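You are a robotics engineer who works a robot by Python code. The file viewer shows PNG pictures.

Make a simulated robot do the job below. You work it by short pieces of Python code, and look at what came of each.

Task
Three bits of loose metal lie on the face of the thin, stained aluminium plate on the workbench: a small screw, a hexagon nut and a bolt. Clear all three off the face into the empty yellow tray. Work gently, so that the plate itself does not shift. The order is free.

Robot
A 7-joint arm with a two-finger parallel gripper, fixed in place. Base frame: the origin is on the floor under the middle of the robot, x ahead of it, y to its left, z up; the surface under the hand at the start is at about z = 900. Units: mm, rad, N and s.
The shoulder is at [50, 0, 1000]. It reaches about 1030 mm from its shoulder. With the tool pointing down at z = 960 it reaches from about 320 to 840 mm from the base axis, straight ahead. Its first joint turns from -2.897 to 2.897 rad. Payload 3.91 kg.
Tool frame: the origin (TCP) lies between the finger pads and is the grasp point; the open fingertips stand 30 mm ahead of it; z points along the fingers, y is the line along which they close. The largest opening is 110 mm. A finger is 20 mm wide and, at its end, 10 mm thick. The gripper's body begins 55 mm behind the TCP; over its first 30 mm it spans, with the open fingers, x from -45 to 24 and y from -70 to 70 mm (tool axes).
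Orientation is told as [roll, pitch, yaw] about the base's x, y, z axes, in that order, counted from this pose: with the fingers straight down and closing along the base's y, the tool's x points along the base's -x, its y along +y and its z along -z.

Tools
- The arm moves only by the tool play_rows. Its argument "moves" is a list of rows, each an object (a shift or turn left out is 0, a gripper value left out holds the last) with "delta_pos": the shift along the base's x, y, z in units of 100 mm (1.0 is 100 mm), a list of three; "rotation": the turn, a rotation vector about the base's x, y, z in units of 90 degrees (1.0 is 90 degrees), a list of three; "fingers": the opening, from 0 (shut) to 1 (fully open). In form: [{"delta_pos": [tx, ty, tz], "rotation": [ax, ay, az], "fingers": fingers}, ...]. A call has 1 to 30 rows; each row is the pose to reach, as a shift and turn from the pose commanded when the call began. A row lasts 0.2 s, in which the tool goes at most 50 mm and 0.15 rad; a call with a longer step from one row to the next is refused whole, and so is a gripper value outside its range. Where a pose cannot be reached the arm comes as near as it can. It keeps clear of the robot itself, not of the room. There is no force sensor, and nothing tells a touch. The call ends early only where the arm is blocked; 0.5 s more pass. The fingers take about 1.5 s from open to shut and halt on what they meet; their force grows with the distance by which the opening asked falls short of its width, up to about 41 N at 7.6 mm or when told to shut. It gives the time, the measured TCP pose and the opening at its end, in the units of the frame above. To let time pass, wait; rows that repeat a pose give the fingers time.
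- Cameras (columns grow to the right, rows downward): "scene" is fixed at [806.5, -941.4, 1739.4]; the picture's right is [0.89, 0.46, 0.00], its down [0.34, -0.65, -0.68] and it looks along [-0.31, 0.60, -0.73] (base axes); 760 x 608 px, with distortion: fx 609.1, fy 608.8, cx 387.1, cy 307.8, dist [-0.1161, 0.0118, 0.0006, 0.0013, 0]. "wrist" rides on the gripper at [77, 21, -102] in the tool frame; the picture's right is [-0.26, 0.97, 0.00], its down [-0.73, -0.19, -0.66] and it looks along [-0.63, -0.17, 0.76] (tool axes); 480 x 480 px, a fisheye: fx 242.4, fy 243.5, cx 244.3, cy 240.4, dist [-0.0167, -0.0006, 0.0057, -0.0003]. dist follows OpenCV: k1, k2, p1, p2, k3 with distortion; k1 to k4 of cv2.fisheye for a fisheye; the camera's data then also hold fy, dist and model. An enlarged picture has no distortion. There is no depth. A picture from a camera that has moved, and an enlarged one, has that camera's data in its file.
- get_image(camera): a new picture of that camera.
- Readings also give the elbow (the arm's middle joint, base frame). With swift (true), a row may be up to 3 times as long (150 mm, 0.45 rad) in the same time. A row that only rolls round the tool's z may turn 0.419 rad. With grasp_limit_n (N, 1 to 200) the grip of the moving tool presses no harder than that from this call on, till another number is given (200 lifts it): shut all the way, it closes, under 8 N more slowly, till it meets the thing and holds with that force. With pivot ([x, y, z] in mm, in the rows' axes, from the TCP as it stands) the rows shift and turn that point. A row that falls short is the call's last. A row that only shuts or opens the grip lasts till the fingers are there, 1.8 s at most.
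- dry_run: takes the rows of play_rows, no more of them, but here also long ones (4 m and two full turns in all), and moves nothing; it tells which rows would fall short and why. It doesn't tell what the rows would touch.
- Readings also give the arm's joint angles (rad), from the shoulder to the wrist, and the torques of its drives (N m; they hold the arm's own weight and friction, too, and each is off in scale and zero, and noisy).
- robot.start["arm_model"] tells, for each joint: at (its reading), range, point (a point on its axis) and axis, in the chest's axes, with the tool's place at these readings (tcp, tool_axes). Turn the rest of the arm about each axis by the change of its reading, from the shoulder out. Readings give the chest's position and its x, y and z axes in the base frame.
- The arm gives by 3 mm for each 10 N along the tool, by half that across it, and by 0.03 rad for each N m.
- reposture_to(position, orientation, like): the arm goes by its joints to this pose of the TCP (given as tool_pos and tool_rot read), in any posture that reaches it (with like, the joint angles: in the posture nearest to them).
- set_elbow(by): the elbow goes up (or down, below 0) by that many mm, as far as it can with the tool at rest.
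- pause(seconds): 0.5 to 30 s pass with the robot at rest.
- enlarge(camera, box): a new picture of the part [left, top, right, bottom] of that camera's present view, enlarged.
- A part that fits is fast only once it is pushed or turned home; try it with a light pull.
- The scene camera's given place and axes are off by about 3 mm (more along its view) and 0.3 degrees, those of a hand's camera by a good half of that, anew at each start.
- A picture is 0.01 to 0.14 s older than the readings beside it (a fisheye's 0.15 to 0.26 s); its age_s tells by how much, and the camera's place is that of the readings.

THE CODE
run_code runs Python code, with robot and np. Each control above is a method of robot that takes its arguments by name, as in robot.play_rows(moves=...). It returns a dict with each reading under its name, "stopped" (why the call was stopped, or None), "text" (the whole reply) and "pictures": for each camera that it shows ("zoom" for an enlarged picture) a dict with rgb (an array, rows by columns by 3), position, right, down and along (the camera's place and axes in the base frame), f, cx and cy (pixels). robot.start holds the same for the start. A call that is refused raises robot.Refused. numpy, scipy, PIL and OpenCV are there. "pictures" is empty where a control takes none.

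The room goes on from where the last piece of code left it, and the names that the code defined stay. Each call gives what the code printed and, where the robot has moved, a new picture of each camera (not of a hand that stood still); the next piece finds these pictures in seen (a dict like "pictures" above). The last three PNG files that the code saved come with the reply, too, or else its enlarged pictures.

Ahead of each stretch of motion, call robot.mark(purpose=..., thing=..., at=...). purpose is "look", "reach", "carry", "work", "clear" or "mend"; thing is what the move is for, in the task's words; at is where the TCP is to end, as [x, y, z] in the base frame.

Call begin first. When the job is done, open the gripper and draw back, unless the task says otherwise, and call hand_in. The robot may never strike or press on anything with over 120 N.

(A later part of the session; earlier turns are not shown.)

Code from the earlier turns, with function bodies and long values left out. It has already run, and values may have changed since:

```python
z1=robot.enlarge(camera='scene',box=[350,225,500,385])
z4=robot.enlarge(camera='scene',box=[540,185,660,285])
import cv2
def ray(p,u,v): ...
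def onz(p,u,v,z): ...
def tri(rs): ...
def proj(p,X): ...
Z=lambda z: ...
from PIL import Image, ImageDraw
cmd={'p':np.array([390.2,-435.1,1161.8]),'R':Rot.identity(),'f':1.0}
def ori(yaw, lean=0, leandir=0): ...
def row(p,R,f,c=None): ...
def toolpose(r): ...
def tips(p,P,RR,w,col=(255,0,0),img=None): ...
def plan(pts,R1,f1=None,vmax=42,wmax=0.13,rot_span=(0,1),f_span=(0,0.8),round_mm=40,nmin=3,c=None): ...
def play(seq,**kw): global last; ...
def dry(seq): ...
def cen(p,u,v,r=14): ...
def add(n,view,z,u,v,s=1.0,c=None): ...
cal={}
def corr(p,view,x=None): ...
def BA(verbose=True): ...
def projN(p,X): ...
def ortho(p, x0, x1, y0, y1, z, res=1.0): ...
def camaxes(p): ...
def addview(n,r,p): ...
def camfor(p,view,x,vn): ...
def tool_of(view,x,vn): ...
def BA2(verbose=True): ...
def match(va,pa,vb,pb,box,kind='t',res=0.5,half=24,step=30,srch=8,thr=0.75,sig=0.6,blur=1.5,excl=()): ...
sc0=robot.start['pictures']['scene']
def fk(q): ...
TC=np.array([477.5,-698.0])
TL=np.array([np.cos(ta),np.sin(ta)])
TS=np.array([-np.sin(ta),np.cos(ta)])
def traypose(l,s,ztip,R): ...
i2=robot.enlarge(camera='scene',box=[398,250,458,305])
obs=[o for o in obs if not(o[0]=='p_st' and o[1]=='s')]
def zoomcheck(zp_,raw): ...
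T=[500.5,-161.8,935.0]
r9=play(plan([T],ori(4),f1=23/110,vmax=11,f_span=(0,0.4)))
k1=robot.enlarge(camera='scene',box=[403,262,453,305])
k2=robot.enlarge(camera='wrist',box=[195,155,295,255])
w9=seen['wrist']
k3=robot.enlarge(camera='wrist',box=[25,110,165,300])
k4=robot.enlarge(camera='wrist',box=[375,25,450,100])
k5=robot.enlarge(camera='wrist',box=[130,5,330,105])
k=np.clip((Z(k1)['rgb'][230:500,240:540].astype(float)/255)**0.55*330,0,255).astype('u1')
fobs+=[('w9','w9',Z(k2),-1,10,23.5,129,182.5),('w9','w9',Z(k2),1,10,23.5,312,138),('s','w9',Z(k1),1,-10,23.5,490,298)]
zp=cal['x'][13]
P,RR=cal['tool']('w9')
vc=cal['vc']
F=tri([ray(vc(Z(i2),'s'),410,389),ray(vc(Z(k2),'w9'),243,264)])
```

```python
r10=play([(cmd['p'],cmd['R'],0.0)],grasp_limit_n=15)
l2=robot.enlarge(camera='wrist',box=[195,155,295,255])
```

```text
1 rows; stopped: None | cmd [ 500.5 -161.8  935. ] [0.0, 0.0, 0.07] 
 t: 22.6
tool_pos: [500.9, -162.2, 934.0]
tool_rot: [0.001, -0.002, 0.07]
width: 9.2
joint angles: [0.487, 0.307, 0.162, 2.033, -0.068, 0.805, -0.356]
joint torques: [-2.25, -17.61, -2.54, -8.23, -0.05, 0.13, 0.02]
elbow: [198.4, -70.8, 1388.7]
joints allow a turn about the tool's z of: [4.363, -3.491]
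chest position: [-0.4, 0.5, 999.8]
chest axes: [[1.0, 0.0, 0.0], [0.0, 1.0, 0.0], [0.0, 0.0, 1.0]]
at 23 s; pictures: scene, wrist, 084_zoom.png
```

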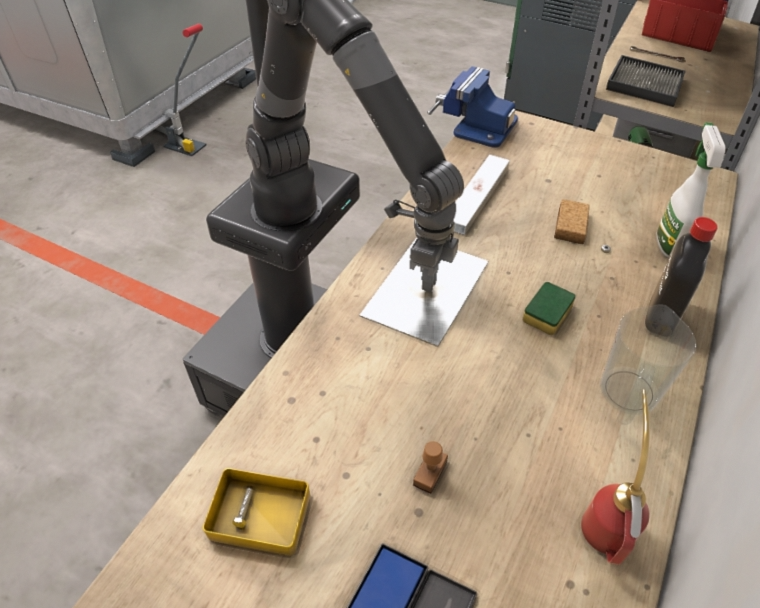

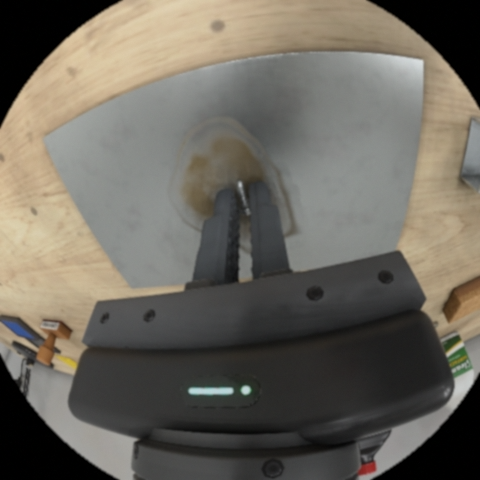

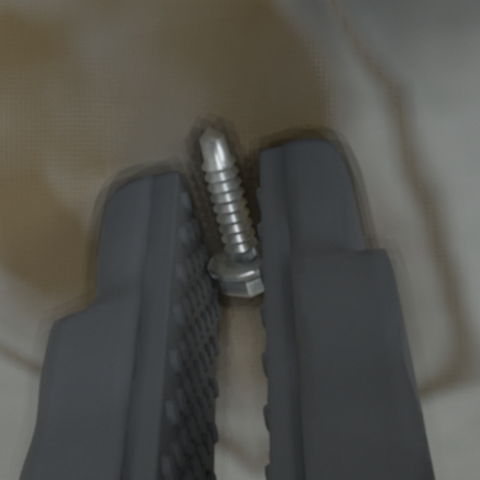

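```python
Rs=ori(-45,10,-58); T=traypose(12,-6,908.5,Rs); print(T)
p=cmd['p']
seq=plan([[p[0],p[1],1000],[T[0],T[1],1000],[T[0],T[1],975]],Rs,vmax=44,round_mm=[45,50],rot_span=(0.15,0.85))
dry(seq+[(T,Rs,0)])
robot.mark(purpose='carry',thing='small screw',at=[float(v) for v in T])
r11=play(seq)
m1=robot.enlarge(camera='scene',box=[195,465,315,560]); m2=robot.enlarge(camera='wrist',box=[170,130,320,280]); m3=robot.enlarge(camera='scene',box=[350,225,500,385])
```

```text
[ 488.  -695.5  938. ]
21 every row is in reach
20 rows; stopped: None | cmd [ 488.  -695.5  975. ] [-0.04, -0.17, -0.782] 
 t: 27.0
tool_pos: [487.0, -695.3, 974.1]
tool_rot: [-0.038, -0.17, -0.783]
width: 9.1
joint angles: [0.976, 1.049, -0.11, 0.618, 0.101, 1.302, -0.253]
joint torques: [-1.64, -34.07, -3.46, -10.44, -0.23, -0.18, -0.09]
elbow: [262.2, -321.4, 1173.6]
joints allow a turn about the tool's z of: [3.316, -2.967]
chest position: [-0.3, 0.4, 999.8]
chest axes: [[1.0, 0.0001, -0.0001], [-0.0001, 1.0, 0.0001], [0.0001, -0.0001, 1.0]]
at 27 s; pictures: scene, wrist, 088_zoom.png, 089_zoom.png, 090_zoom.png
```

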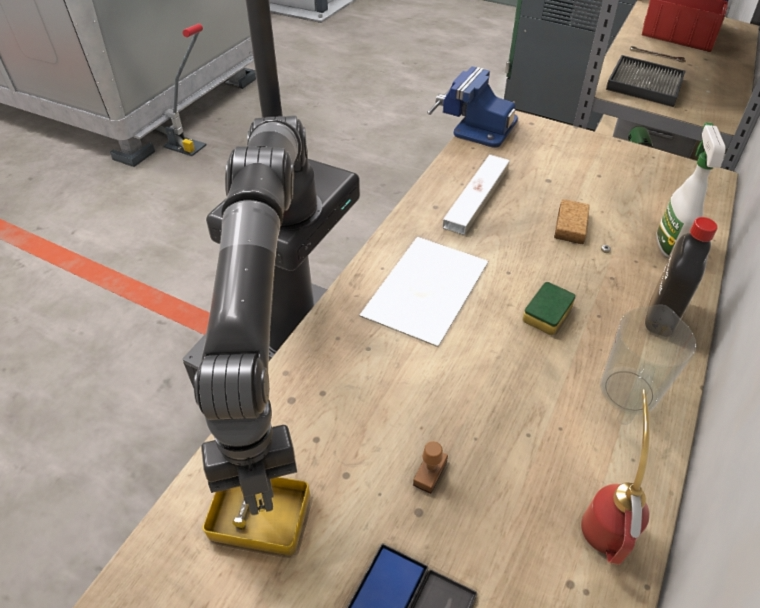

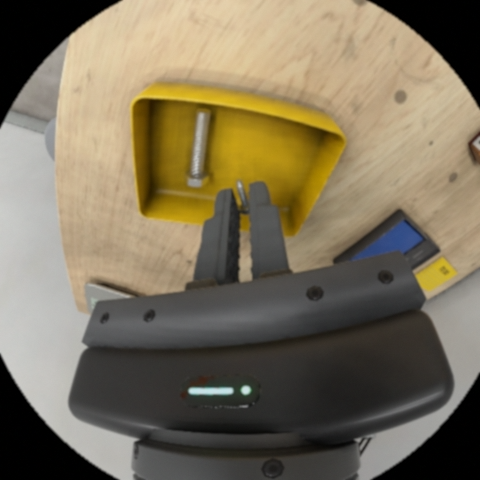

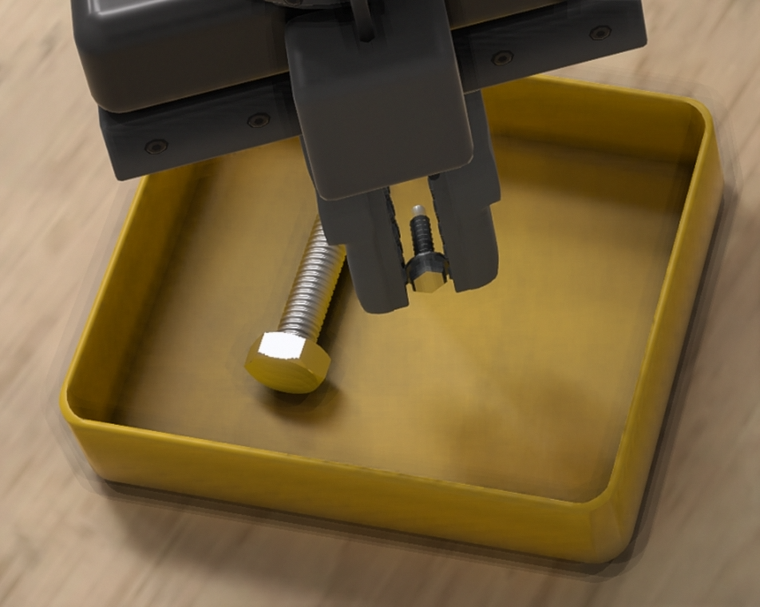

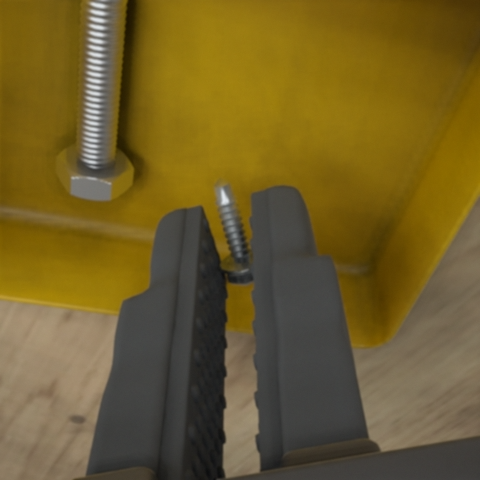

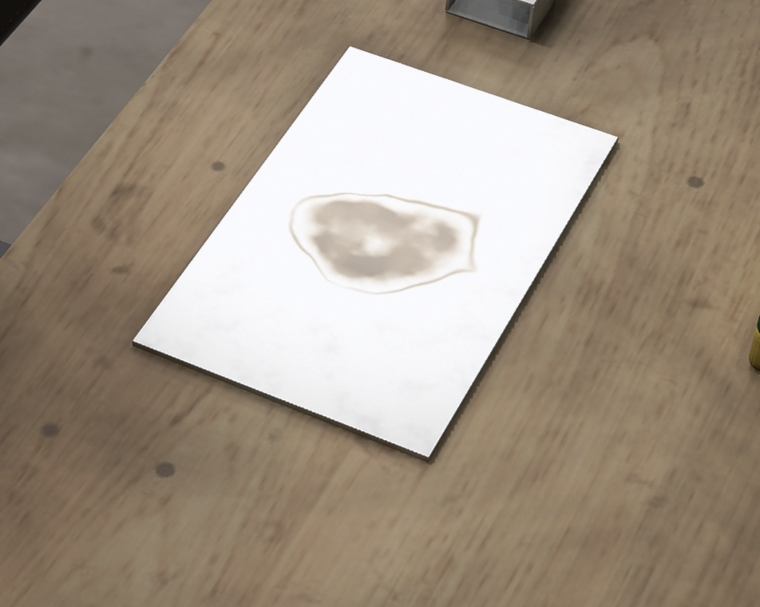

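```python
w11=seen['wrist']; addview('w11',r11,w11); BA2(False); vc=cal['vc']; zt=cal['x'][12]
H=tri([ray(vc(Z(m1),'s'),282,346),ray(vc(Z(m2),'w11'),91,188)]); print('bolt head top',H,'floor',H[0][2]-16.5,(H[0][:2]-TC)@TL,(H[0][:2]-TC)@TS)
n1=robot.enlarge(camera='scene',box=[585,230,627,264]); n2=robot.enlarge(camera='scene',box=[500,110,760,430])
s_=vc(sc0,'s')
for nm,uv,z in [('cork fr',(585,243),zt),('cork fl',(555,238),zt),('cork top br',(589,204),zt+30),('cork top fr',(586,234),zt+30),('spray base left',(658,240),zt),('spray base front',(667,256),zt),('black base left',(646,320),zt),('black base front',(660,335),zt),('black cap',(704,225),zt+220),('sponge r',(574,305),zt),('jug base',(628,389),zt),('jug top left',(620,325),zt+140)]:
    print(nm,onz(s_,*uv,z))
print('nut',onz(vc(Z(z4),'s'),410,382,zt+8))
Image.fromarray(ortho(vc(Z(n1),'s'),760,810,90,140,zt+8,0.0625)).save('t.png'); Image.fromarray(Z(n1)['rgb']).save('t2.png'); Image.fromarray(Z(n2)['rgb']).save('t3.png')
```

```text
bolt head top (array([ 462. , -723.6,  918.1]), [0.11633656013443791, 0.11633656013438391]) floor 901.6102263793732 -22.71806933103508 -19.408188111915834
cork fr [739.7 116.7 898.8]
cork fl [677.5 101.2 898.8]
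cork top br [716.7 213.6 928.8]
cork top fr [736.6 108.5 928.8]
spray base left [881.2 205.5 898.8]
spray base front [908.1 161.8 898.8]
black base left [902.1 -45.5 898.8]
black base front [933.8 -71.  898.8]
black cap [ 925.9  -13.8 1118.8]
sponge r [767.1 -72.8 898.8]
jug base [ 905.6 -222.3  898.8]
jug top left [ 850.3 -224.4 1038.8]
nut [784.2 114.2 906.8]
at 27 s; pictures: t.png, t2.png, t3.png
```

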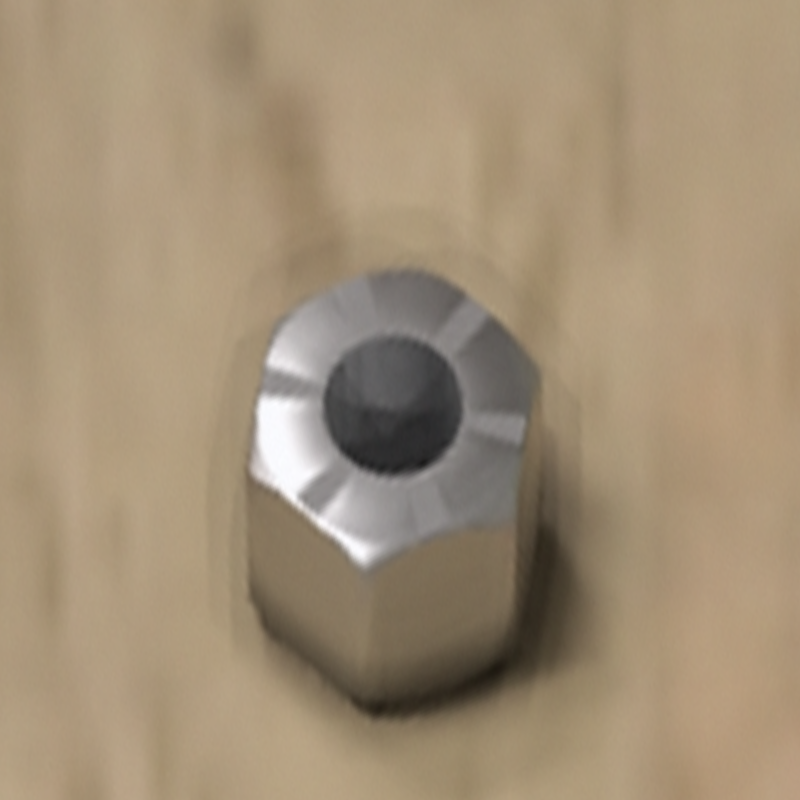

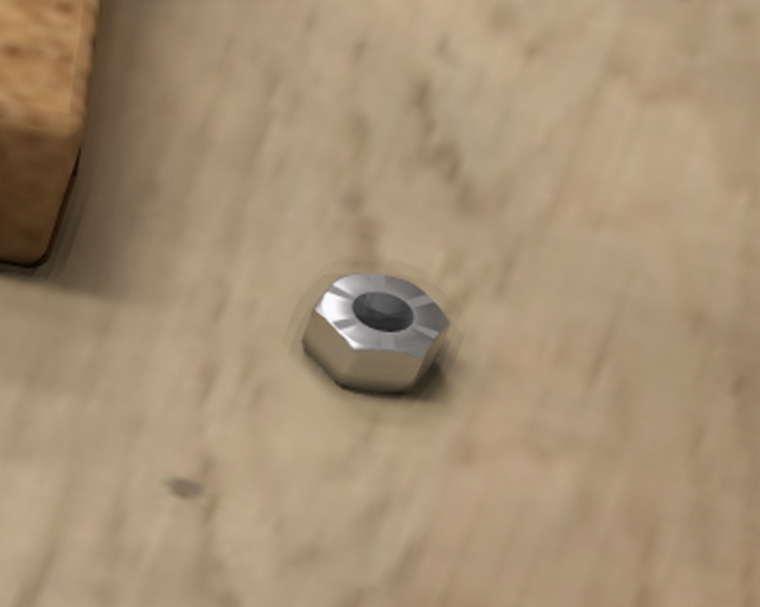

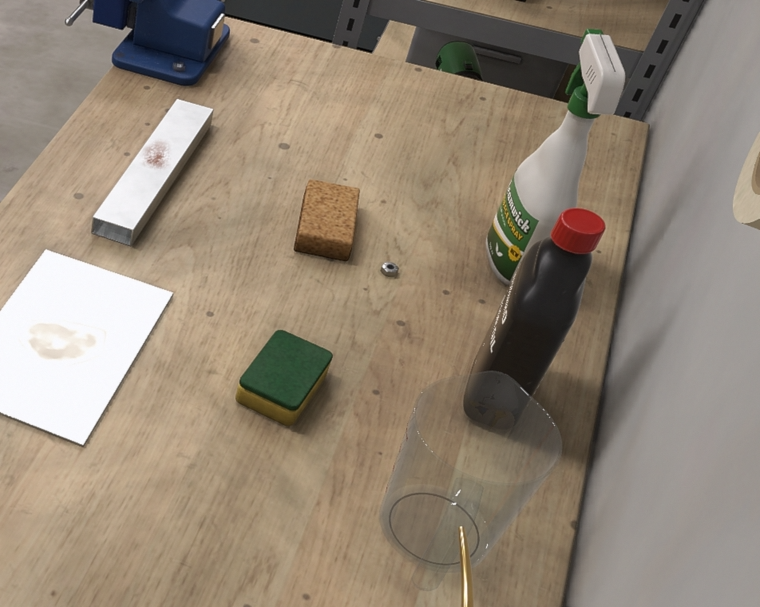

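```python
T=traypose(15,-6,907.5,Rs)
robot.mark(purpose='carry',thing='small screw',at=[float(v) for v in T])
r12=play(plan([T],Rs,vmax=12))
robot.mark(purpose='clear',thing='small screw',at=[float(v) for v in T+[0,0,50]])
r13=play([(cmd['p'],cmd['R'],24/110)])
o1=robot.enlarge(camera='scene',box=[195,465,315,560]); o2=robot.enlarge(camera='wrist',box=[170,130,320,280])
```

```text
5 rows; stopped: None | cmd [ 490.9 -694.6  937. ] [-0.04, -0.17, -0.782] 
 t: 28.5
tool_pos: [490.4, -695.2, 937.4]
tool_rot: [-0.038, -0.171, -0.782]
width: 9.1
joint angles: [0.97, 1.065, -0.108, 0.684, 0.103, 1.22, -0.255]
joint torques: [-1.0, -33.04, -3.71, -10.69, -0.07, -0.01, -0.2]
elbow: [267.1, -320.1, 1169.9]
joints allow a turn about the tool's z of: [3.491, -2.967]
chest position: [-0.3, 0.4, 999.8]
chest axes: [[1.0, 0.0001, -0.0001], [-0.0001, 1.0, 0.0001], [0.0001, -0.0001, 1.0]]
1 rows; stopped: None | cmd [ 490.9 -694.6  937. ] [-0.04, -0.17, -0.782] 
 t: 29.2
tool_pos: [490.7, -695.4, 937.8]
tool_rot: [-0.038, -0.171, -0.782]
width: 24.3
joint angles: [0.97, 1.065, -0.108, 0.681, 0.103, 1.222, -0.255]
joint torques: [-1.4, -34.03, -3.45, -9.72, -0.17, -0.09, -0.21]
elbow: [267.1, -320.1, 1169.9]
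joints allow a turn about the tool's z of: [3.491, -2.967]
chest position: [-0.3, 0.4, 999.8]
chest axes: [[1.0, 0.0001, -0.0001], [-0.0001, 1.0, 0.0001], [0.0001, -0.0001, 1.0]]
at 29 s; pictures: scene, wrist, 096_zoom.png, 097_zoom.png
```

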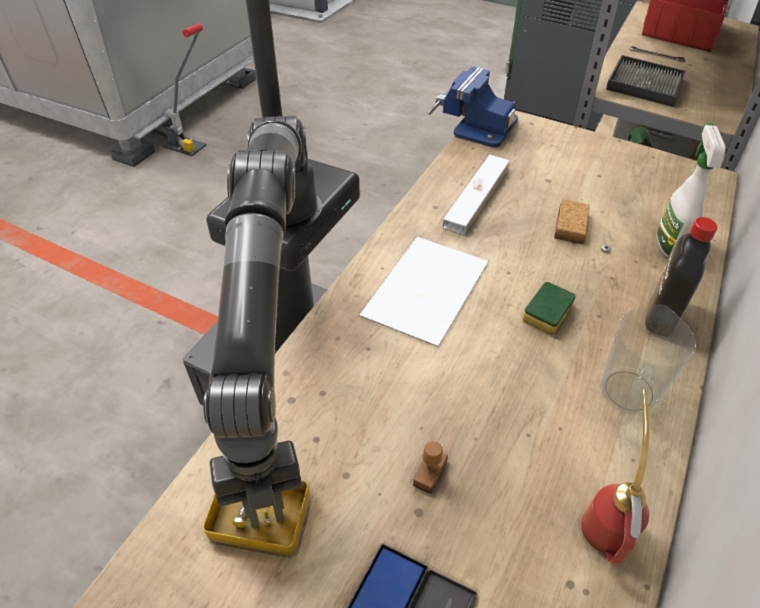

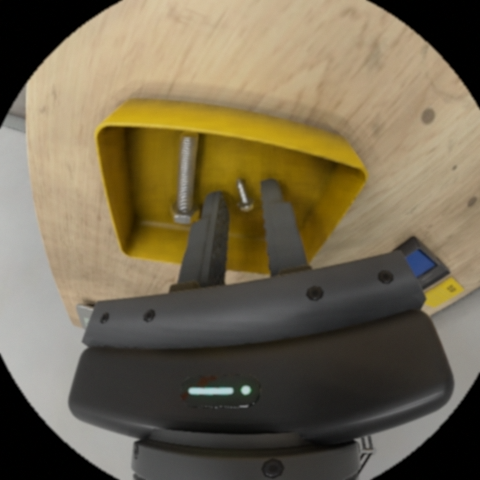

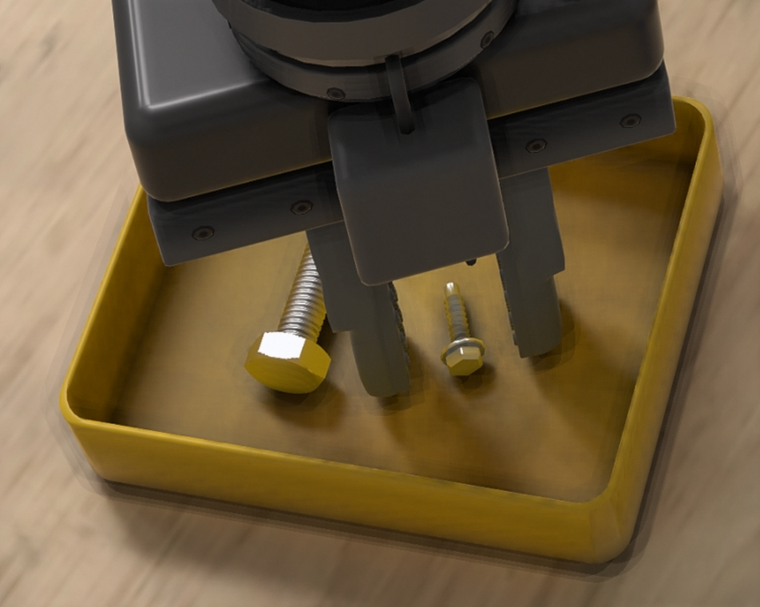

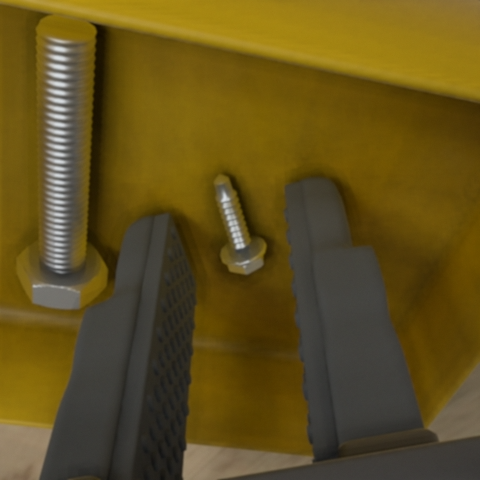

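```python
p=cmd['p']; N=[784.6,114.5]
seq=plan([[p[0]-3,p[1]+5,1010],[N[0]-2,N[1]-4,1020],[N[0],N[1],972]],ori(18),f1=36/110,f_span=(0.25,0.7),vmax=48,round_mm=[35,60],rot_span=(0.2,0.92))
dry(seq)
robot.mark(purpose='reach',thing='hexagon nut',at=[N[0],N[1],931.0])
r14=play(seq)
p1=robot.enlarge(camera='scene',box=[575,205,645,270]); p2=robot.enlarge(camera='wrist',box=[185,125,300,240])
```

```text
29 every row is in reach
29 rows; stopped: None | cmd [784.6 114.5 972. ] [0.0, 0.0, 0.314] 
 t: 35.3
tool_pos: [783.7, 114.9, 972.0]
tool_rot: [-0.001, -0.002, 0.314]
width: 35.9
joint angles: [-0.061, 0.876, 0.204, 0.96, -0.162, 1.316, -0.08]
joint torques: [-1.81, -31.27, -1.16, -9.94, -0.12, 0.09, -0.07]
elbow: [395.9, 29.9, 1238.0]
joints allow a turn about the tool's z of: [3.316, -3.142]
chest position: [-0.3, 0.5, 999.8]
chest axes: [[1.0, 0.0001, -0.0001], [-0.0001, 1.0, 0.0], [0.0001, 0.0, 1.0]]
at 35 s; pictures: scene, wrist, 101_zoom.png, 102_zoom.png
```

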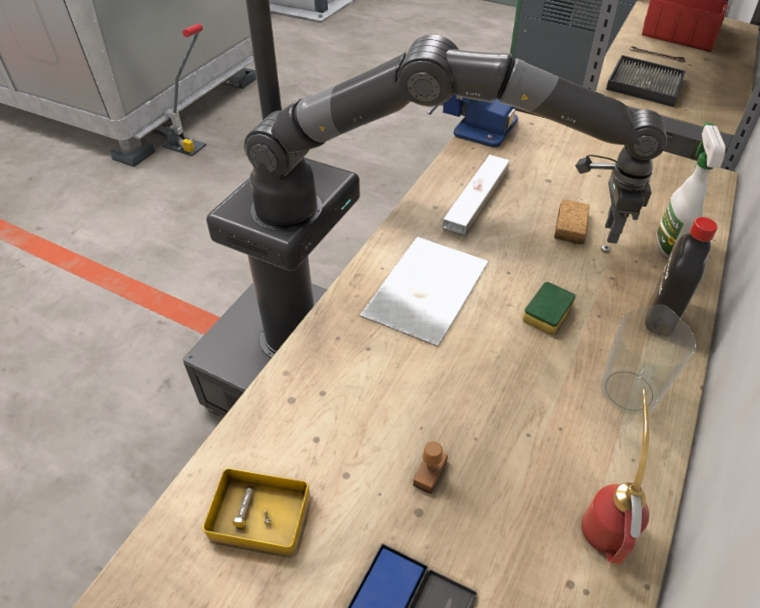

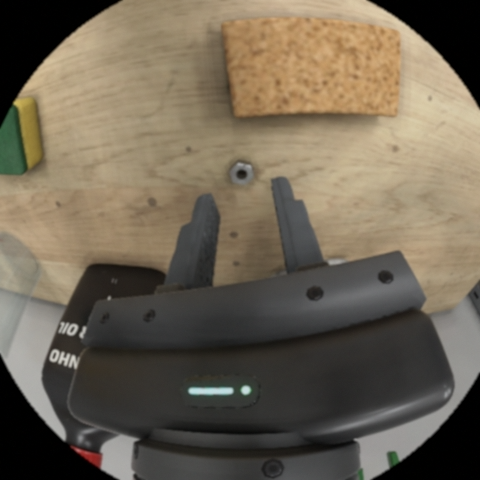

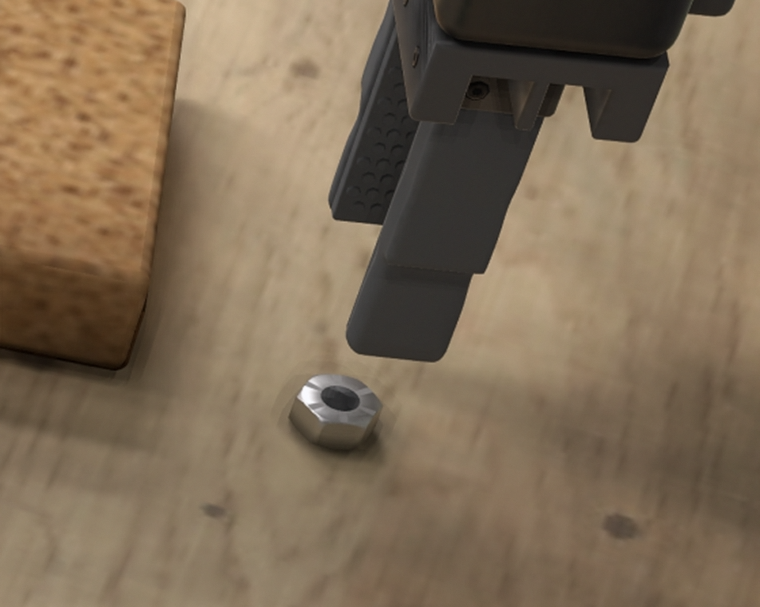

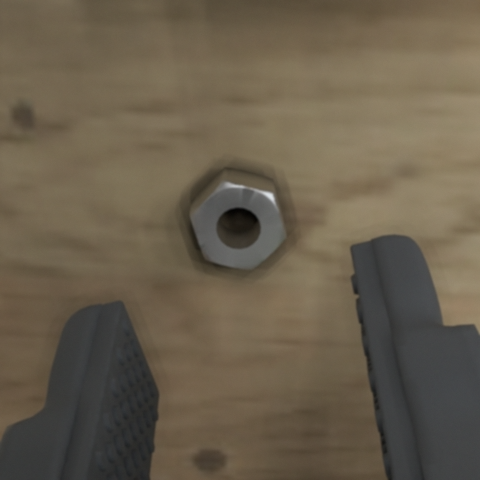

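```python
w14=seen['wrist']; addview('w14',r14,w14)
obs=[o for o in obs if o[0]!='x_nut']
add('x_n','s',p1,340,398,1.5);add('x_n','w14',p2,238,228,1.5)
add('t_K','s',p1,213,511,c=16);add('t_K','w14',p2,22,115,c=18);add('t_L','s',p1,620,526,c=24);add('t_L','w14',p2,210,460,c=18,s=2)
fobs+=[('w14','w14',Z(p2),-1,10,35.9,121,300),('w14','w14',Z(p2),1,10,35.9,350,245),('s','w14',Z(p1),1,10,35.9,333,219)]
BA2(False); vc=cal['vc']; P,RR=cal['tool']('w14'); zt=cal['x'][12]
print('tool',P,'fk',fk(r14['joint angles']),'table',zt,'nut',cal['X']['x_n'],RR.T@(cal['X']['x_n']-P))
zn=cal['X']['x_n'][2]
cs=np.array([onz(vc(Z(p2),'w14'),*a,zn-0.7) for a in [(224,182),(275,193),(287,236),(251,269),(204,259),(190,215)]]); c=cs.mean(0)
print(c,np.degrees(np.arctan2(cs[:,1]-c[1],cs[:,0]-c[0]))%60,np.linalg.norm(cs-c,axis=1))
```

```text
tool [784.5 115.1 972. ] fk [784.8 114.8 972.6] table 899.1086475128533 nut [784.2 113.  907.3] [ 1.  -1.8 64.7]
[784.1 113.1 906.6] [19.9 17.6 21.4 18.4 18.4 19.1] [9.4 9.8 9.7 9.5 9.8 9.7]
at 35 s; pictures: none, as the robot has not moved
```

```python
T=[784.5,112.7,931.3]
robot.mark(purpose='reach',thing='hexagon nut',at=T)
r15=play(plan([T],ori(19),vmax=12))
q1=robot.enlarge(camera='scene',box=[580,220,636,268]); q2=robot.enlarge(camera='wrist',box=[190,150,300,260])
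```

```text
5 rows; stopped: None | cmd [784.5 112.7 931.3] [0.0, 0.0, 0.332] 
 t: 36.8
tool_pos: [783.6, 112.3, 933.2]
tool_rot: [-0.001, 0.0, 0.332]
width: 35.9
joint angles: [-0.056, 0.899, 0.202, 1.019, -0.168, 1.239, -0.094]
joint torques: [-1.09, -31.84, -0.52, -10.37, -0.08, 0.21, -0.02]
elbow: [401.7, 29.7, 1231.1]
joints allow a turn about the tool's z of: [3.491, -3.142]
chest position: [-0.3, 0.5, 999.8]
chest axes: [[1.0, 0.0001, -0.0001], [-0.0001, 1.0, 0.0], [0.0001, 0.0, 1.0]]
at 37 s; pictures: scene, wrist, 105_zoom.png, 106_zoom.png
```

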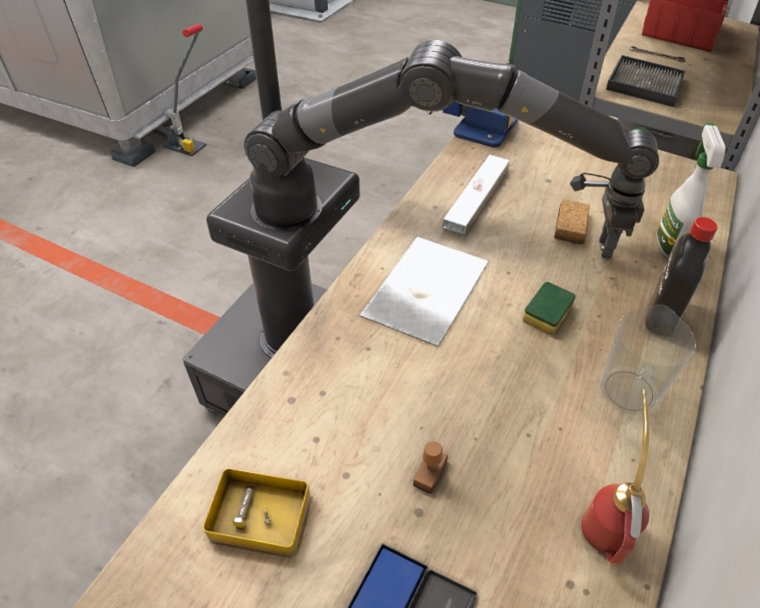

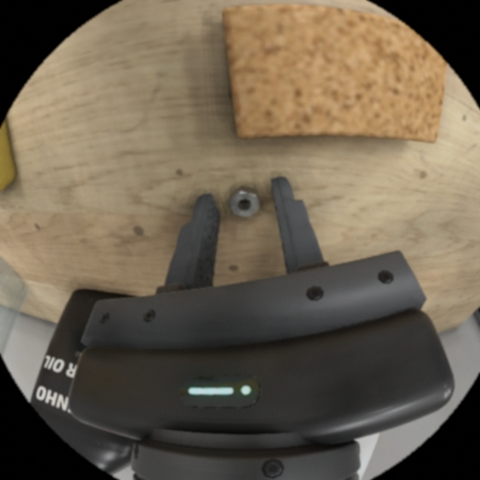

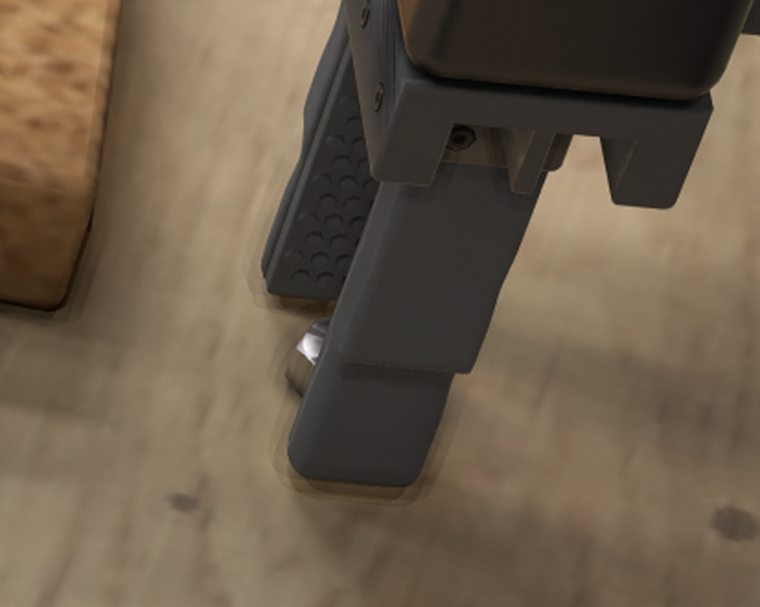

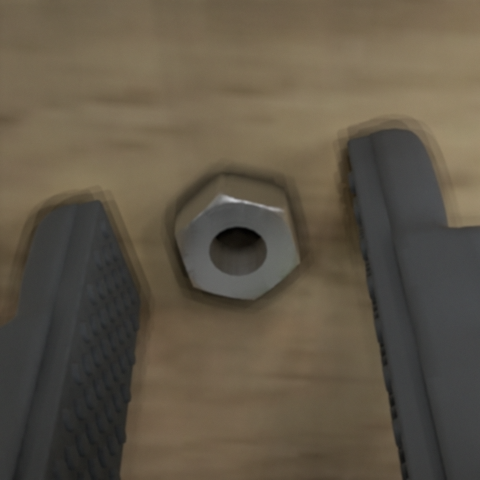

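```python
w15=seen['wrist']; addview('w15',r15,w15)
add('x_n','w15',q2,238,251,1.5); add('t_K','w15',w15,179.5,172,.5,c=5)
fobs+=[('w15','w15',Z(q2),-1,10,35.9,102,199),('w15','w15',Z(q2),1,10,35.9,347,140),('s','w15',Z(q1),1,10,35.9,267,295)]
BA2(False); P,RR=cal['tool']('w15'); loc=RR.T@(cal['X']['x_n']-P); print(P,fk(r15['joint angles']),loc,'overlap',30-loc[2])
if 30-loc[2]>3.5:
    r16=play([(cmd['p'],cmd['R'],0.0)],grasp_limit_n=20)
    q3=robot.enlarge(camera='wrist',box=[190,150,300,260])
```

```text
[783.5 113.  931.7] [783.1 113.1 932.5] [-0.7 -0.2 24.3] overlap 5.693601981230149
1 rows; stopped: None | cmd [784.5 112.7 931.3] [0.0, 0.0, 0.332] 
 t: 38.1
tool_pos: [784.0, 112.3, 933.2]
tool_rot: [-0.001, 0.0, 0.332]
width: 15.6
joint angles: [-0.056, 0.901, 0.201, 1.016, -0.168, 1.241, -0.094]
joint torques: [-1.96, -30.28, -0.56, -9.68, -0.15, 0.14, -0.12]
elbow: [402.0, 26.8, 1231.0]
joints allow a turn about the tool's z of: [3.491, -3.142]
chest position: [-0.3, 0.5, 999.8]
chest axes: [[1.0, 0.0001, -0.0001], [-0.0001, 1.0, 0.0], [0.0001, 0.0, 1.0]]
at 38 s; pictures: scene, wrist, 109_zoom.png
```

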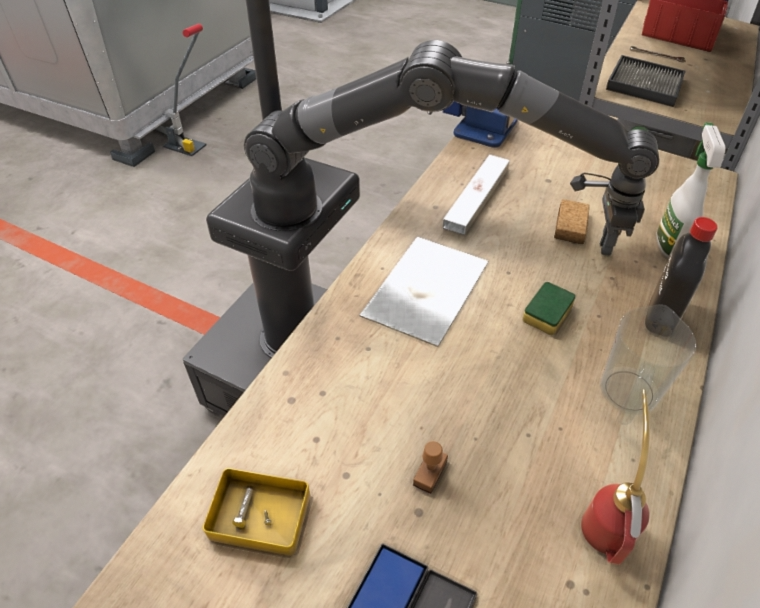

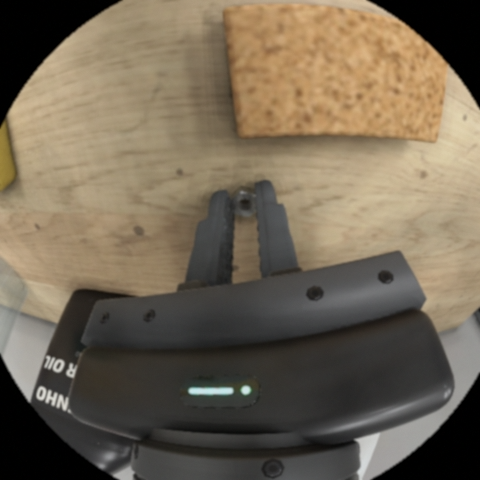

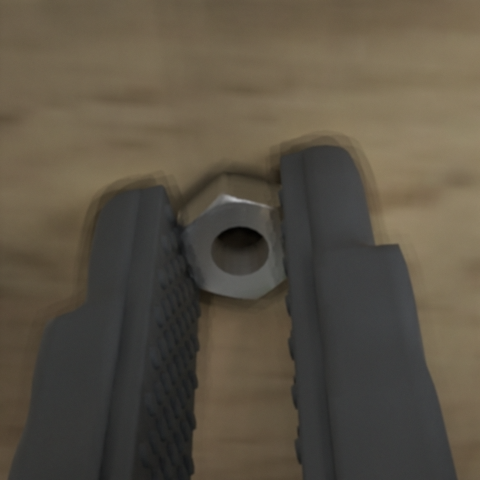

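```python
vc=cal['vc']
for uv in [(451,287),(464,358)]:
    X=onz(vc(Z(o1),'s'),*uv,905); print((X[:2]-TC)@TL,(X[:2]-TC)@TS)
Rn=ori(-70,5,-58); T=traypose(23,24,906.3,Rn); print(T)
p=cmd['p']
seq=plan([[p[0],p[1]-1,1015],[T[0],T[1],1008],[T[0],T[1],975]],Rn,vmax=48,round_mm=[45,55],rot_span=(0.12,0.88))
dry(seq+[(T,Rn,0)])
robot.mark(purpose='carry',thing='hexagon nut',at=[float(v) for v in T])
r17=play(seq)
u1=robot.enlarge(camera='scene',box=[195,465,315,560]); u2=robot.enlarge(camera='wrist',box=[110,70,350,290])
```

```text
8.170016400643705 7.158529164711273
16.24584653951791 -9.090240164381813
[ 490.4 -665.8  936.2]
29 every row is in reach
28 rows; stopped: None | cmd [ 490.4 -665.8  975. ] [0.018, -0.085, -1.223] 
 t: 44.2
tool_pos: [491.7, -666.1, 974.6]
tool_rot: [0.015, -0.086, -1.219]
width: 15.5
joint angles: [0.922, 1.026, -0.192, 0.663, 0.164, 1.374, 0.178]
joint torques: [-0.93, -33.83, -3.9, -10.36, -0.07, 0.11, -0.12]
elbow: [272.4, -306.6, 1184.1]
joints allow a turn about the tool's z of: [2.967, -3.316]
chest position: [-0.3, 0.4, 999.8]
chest axes: [[1.0, 0.0001, -0.0001], [-0.0001, 1.0, 0.0001], [0.0001, -0.0001, 1.0]]
at 44 s; pictures: scene, wrist, 113_zoom.png, 114_zoom.png
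```

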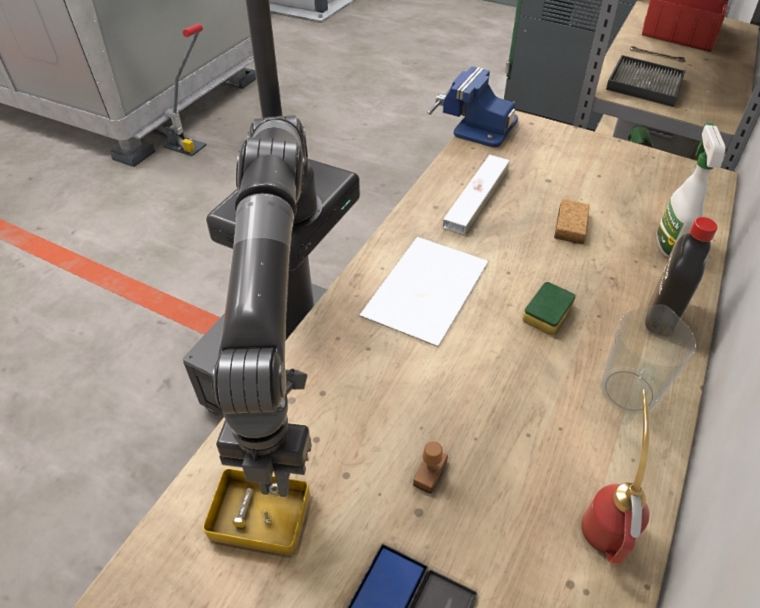

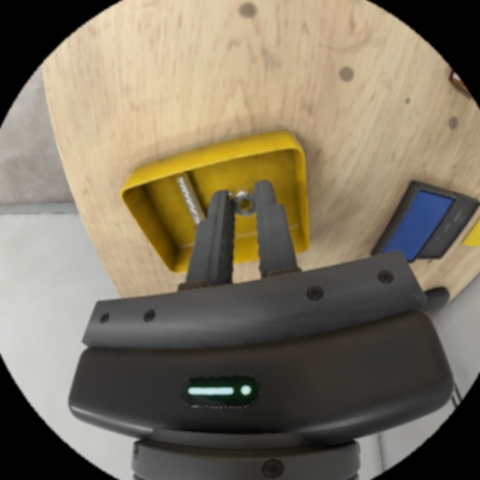

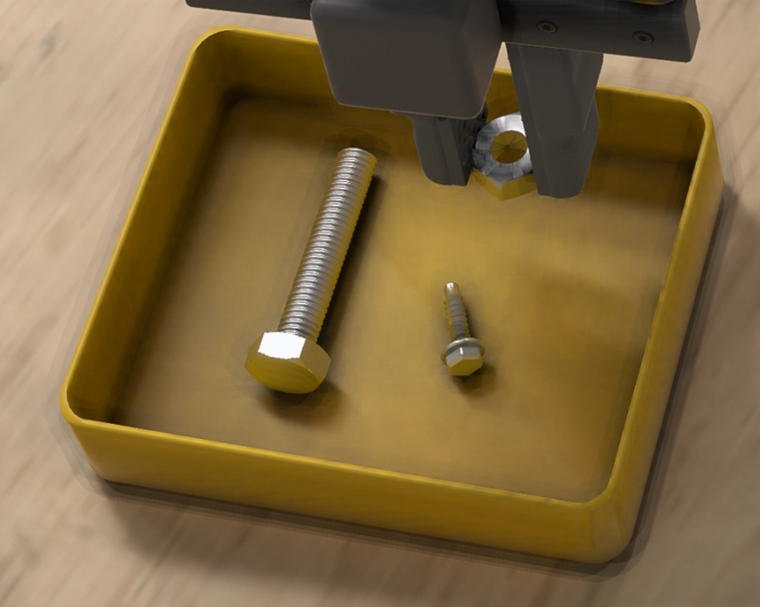

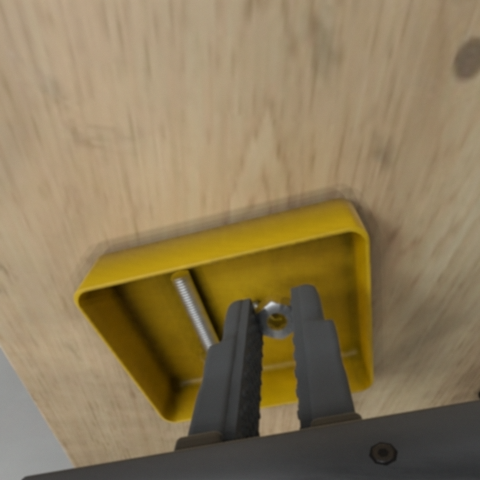

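```python
r18=play(plan([T],Rn,vmax=12))
robot.mark(purpose='clear',thing='hexagon nut',at=[float(v) for v in T+[-30,45,130]])
r19=play([(cmd['p'],cmd['R'],27/110)])
v1=robot.enlarge(camera='wrist',box=[150,110,340,290])
```

```text
5 rows; stopped: None | cmd [ 490.4 -665.8  936.2] [0.018, -0.085, -1.223] 
 t: 45.3
tool_pos: [491.6, -664.7, 936.8]
tool_rot: [0.016, -0.086, -1.22]
width: 15.5
joint angles: [0.916, 1.037, -0.19, 0.74, 0.166, 1.288, 0.173]
joint torques: [-2.32, -30.41, -3.38, -8.83, -0.13, 0.27, -0.12]
elbow: [275.7, -305.4, 1181.8]
joints allow a turn about the tool's z of: [2.967, -3.491]
chest position: [-0.4, 0.5, 999.8]
chest axes: [[1.0, 0.0001, 0.0], [-0.0001, 1.0, 0.0], [0.0, 0.0, 1.0]]
1 rows; stopped: None | cmd [ 490.4 -665.8  936.2] [0.018, -0.085, -1.223] 
 t: 46.5
tool_pos: [491.3, -666.8, 935.2]
tool_rot: [0.015, -0.087, -1.218]
width: 26.6
joint angles: [0.916, 1.037, -0.19, 0.744, 0.166, 1.285, 0.173]
joint torques: [-1.17, -33.78, -3.59, -10.63, -0.09, 0.09, 0.06]
elbow: [275.7, -305.4, 1181.8]
joints allow a turn about the tool's z of: [2.967, -3.491]
chest position: [-0.3, 0.4, 999.8]
chest axes: [[1.0, 0.0001, -0.0001], [-0.0001, 1.0, 0.0001], [0.0001, -0.0001, 1.0]]
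at 47 s; pictures: scene, wrist, 118_zoom.png
```

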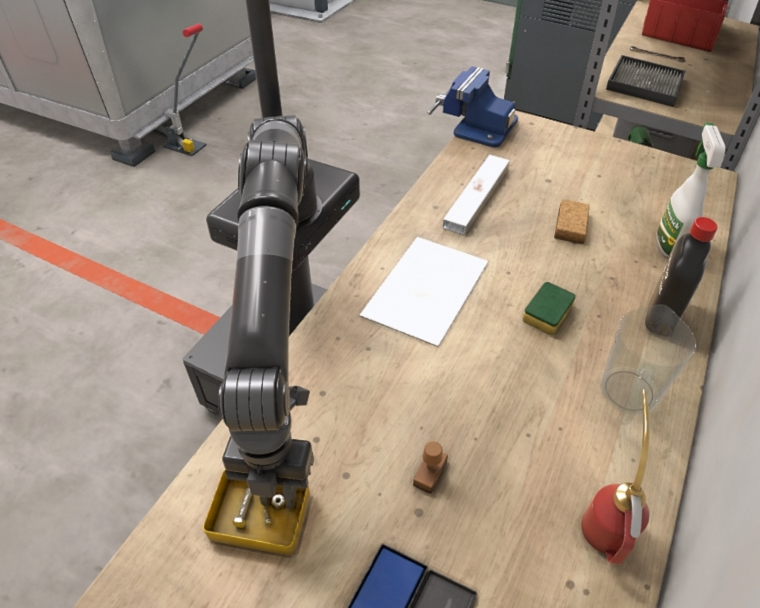

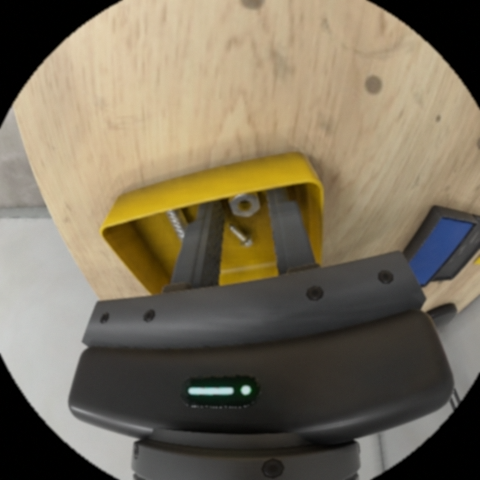

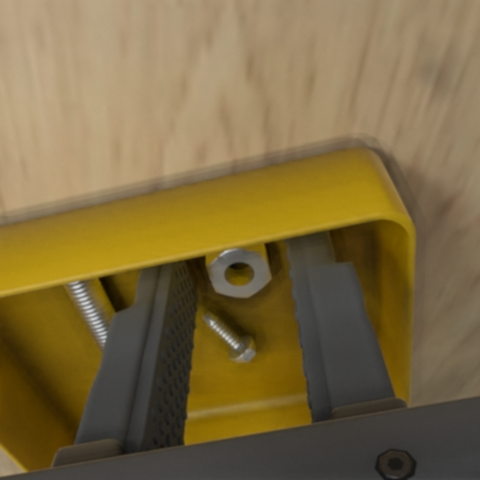

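```python
p=cmd['p']; E=p+[-30,45,130]
robot.mark(purpose='clear',thing='hexagon nut',at=[float(v) for v in E])
seq=plan([p+[0,0,70],E],ori(-70),f1=1.0,f_span=(0.5,1.0),vmax=26,round_mm=30,rot_span=(0.4,1))
for q in seq: print(q[0],round(q[2],2))
r20=play(seq)
y1=robot.enlarge(camera='scene',box=[185,445,335,575]); y2=robot.enlarge(camera='scene',box=[350,225,500,385])
def corners(p):
    g=cv2.cvtColor(p['rgb'],cv2.COLOR_RGB2GRAY)
    return cv2.cornerSubPix(g,np.float32([[133,342],[350,46],[618,137],[429,457]]).reshape(-1,1,2),(5,5),(-1,-1),(3,40,0.01)).reshape(-1,2)
print('plate corner shift px (2 px/mm)',corners(Z(y2))-corners(Z(z1)))
```

```text
[ 490.4 -665.8  940.5] 0.25
[ 490.4 -665.8  953.6] 0.25
[ 490.4 -665.8  975. ] 0.25
[ 488.7 -663.3  998.2] 0.25
[ 483.2 -655.  1019.4] 0.33
[ 474.8 -642.4 1037.4] 0.5
[ 466.9 -630.5 1053.2] 0.66
[ 462.  -623.2 1063. ] 0.83
[ 460.4 -620.8 1066.2] 1.0
9 rows; stopped: None | cmd [ 460.4 -620.8 1066.2] [0.0, 0.0, -1.222] 
 t: 48.7
tool_pos: [460.7, -621.7, 1067.0]
tool_rot: [0.005, -0.004, -1.218]
width: 110.4
joint angles: [0.913, 0.855, -0.197, 0.761, 0.152, 1.531, 0.169]
joint torques: [-0.79, -29.88, -3.62, -10.11, -0.08, 0.2, -0.02]
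elbow: [252.8, -275.1, 1244.6]
joints allow a turn about the tool's z of: [2.967, -3.316]
chest position: [-0.4, 0.4, 999.8]
chest axes: [[1.0, 0.0001, -0.0001], [-0.0001, 1.0, 0.0001], [0.0001, -0.0001, 1.0]]
plate corner shift px (2 px/mm) [[ 0.  -0. ]
 [-0.   0. ]
 [-0.   0. ]
 [-0.1  0.1]]
at 49 s; pictures: scene, wrist, 121_zoom.png, 122_zoom.png
```

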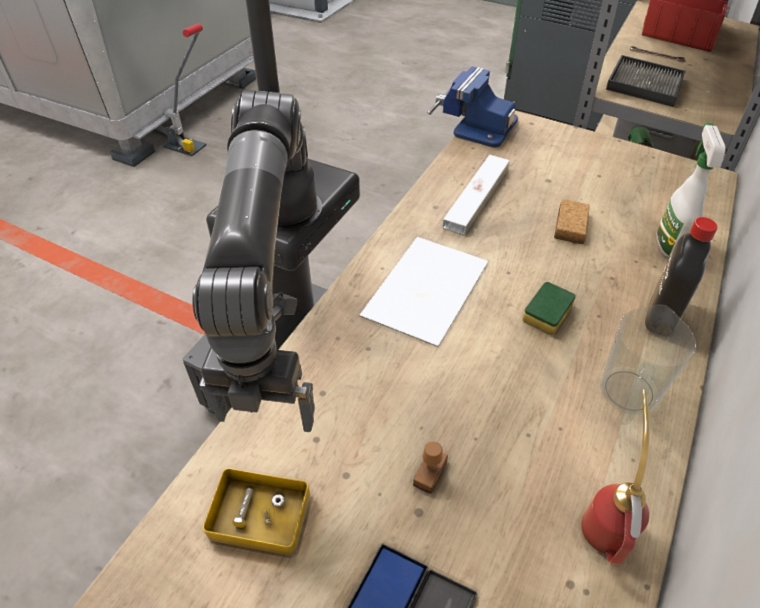

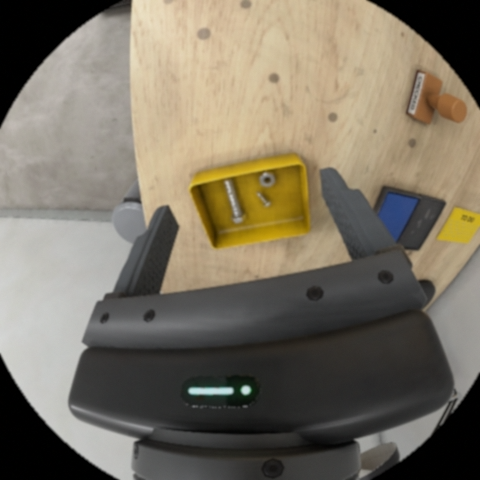

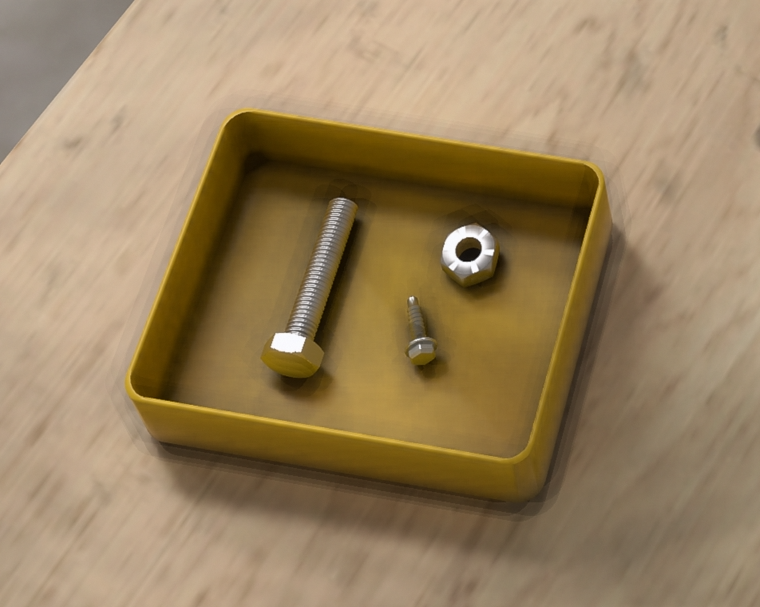

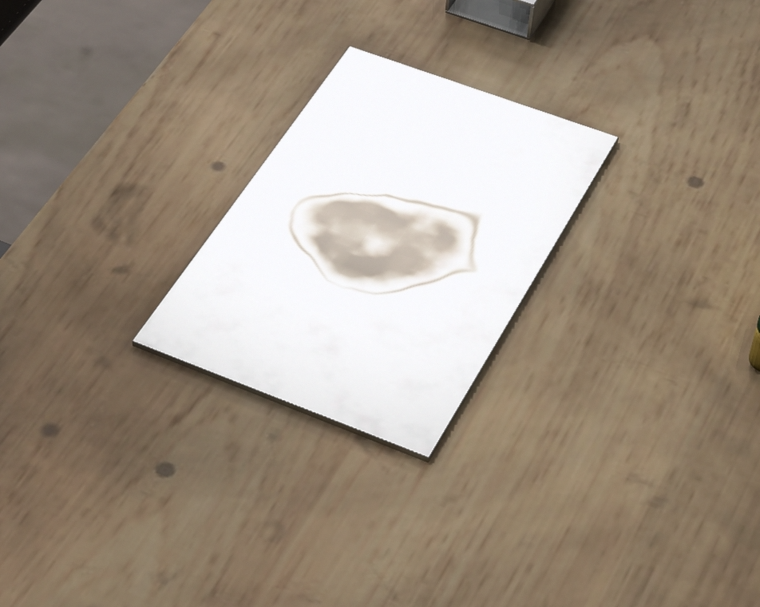

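Request:
hand_in()

```text
Handed in.
```

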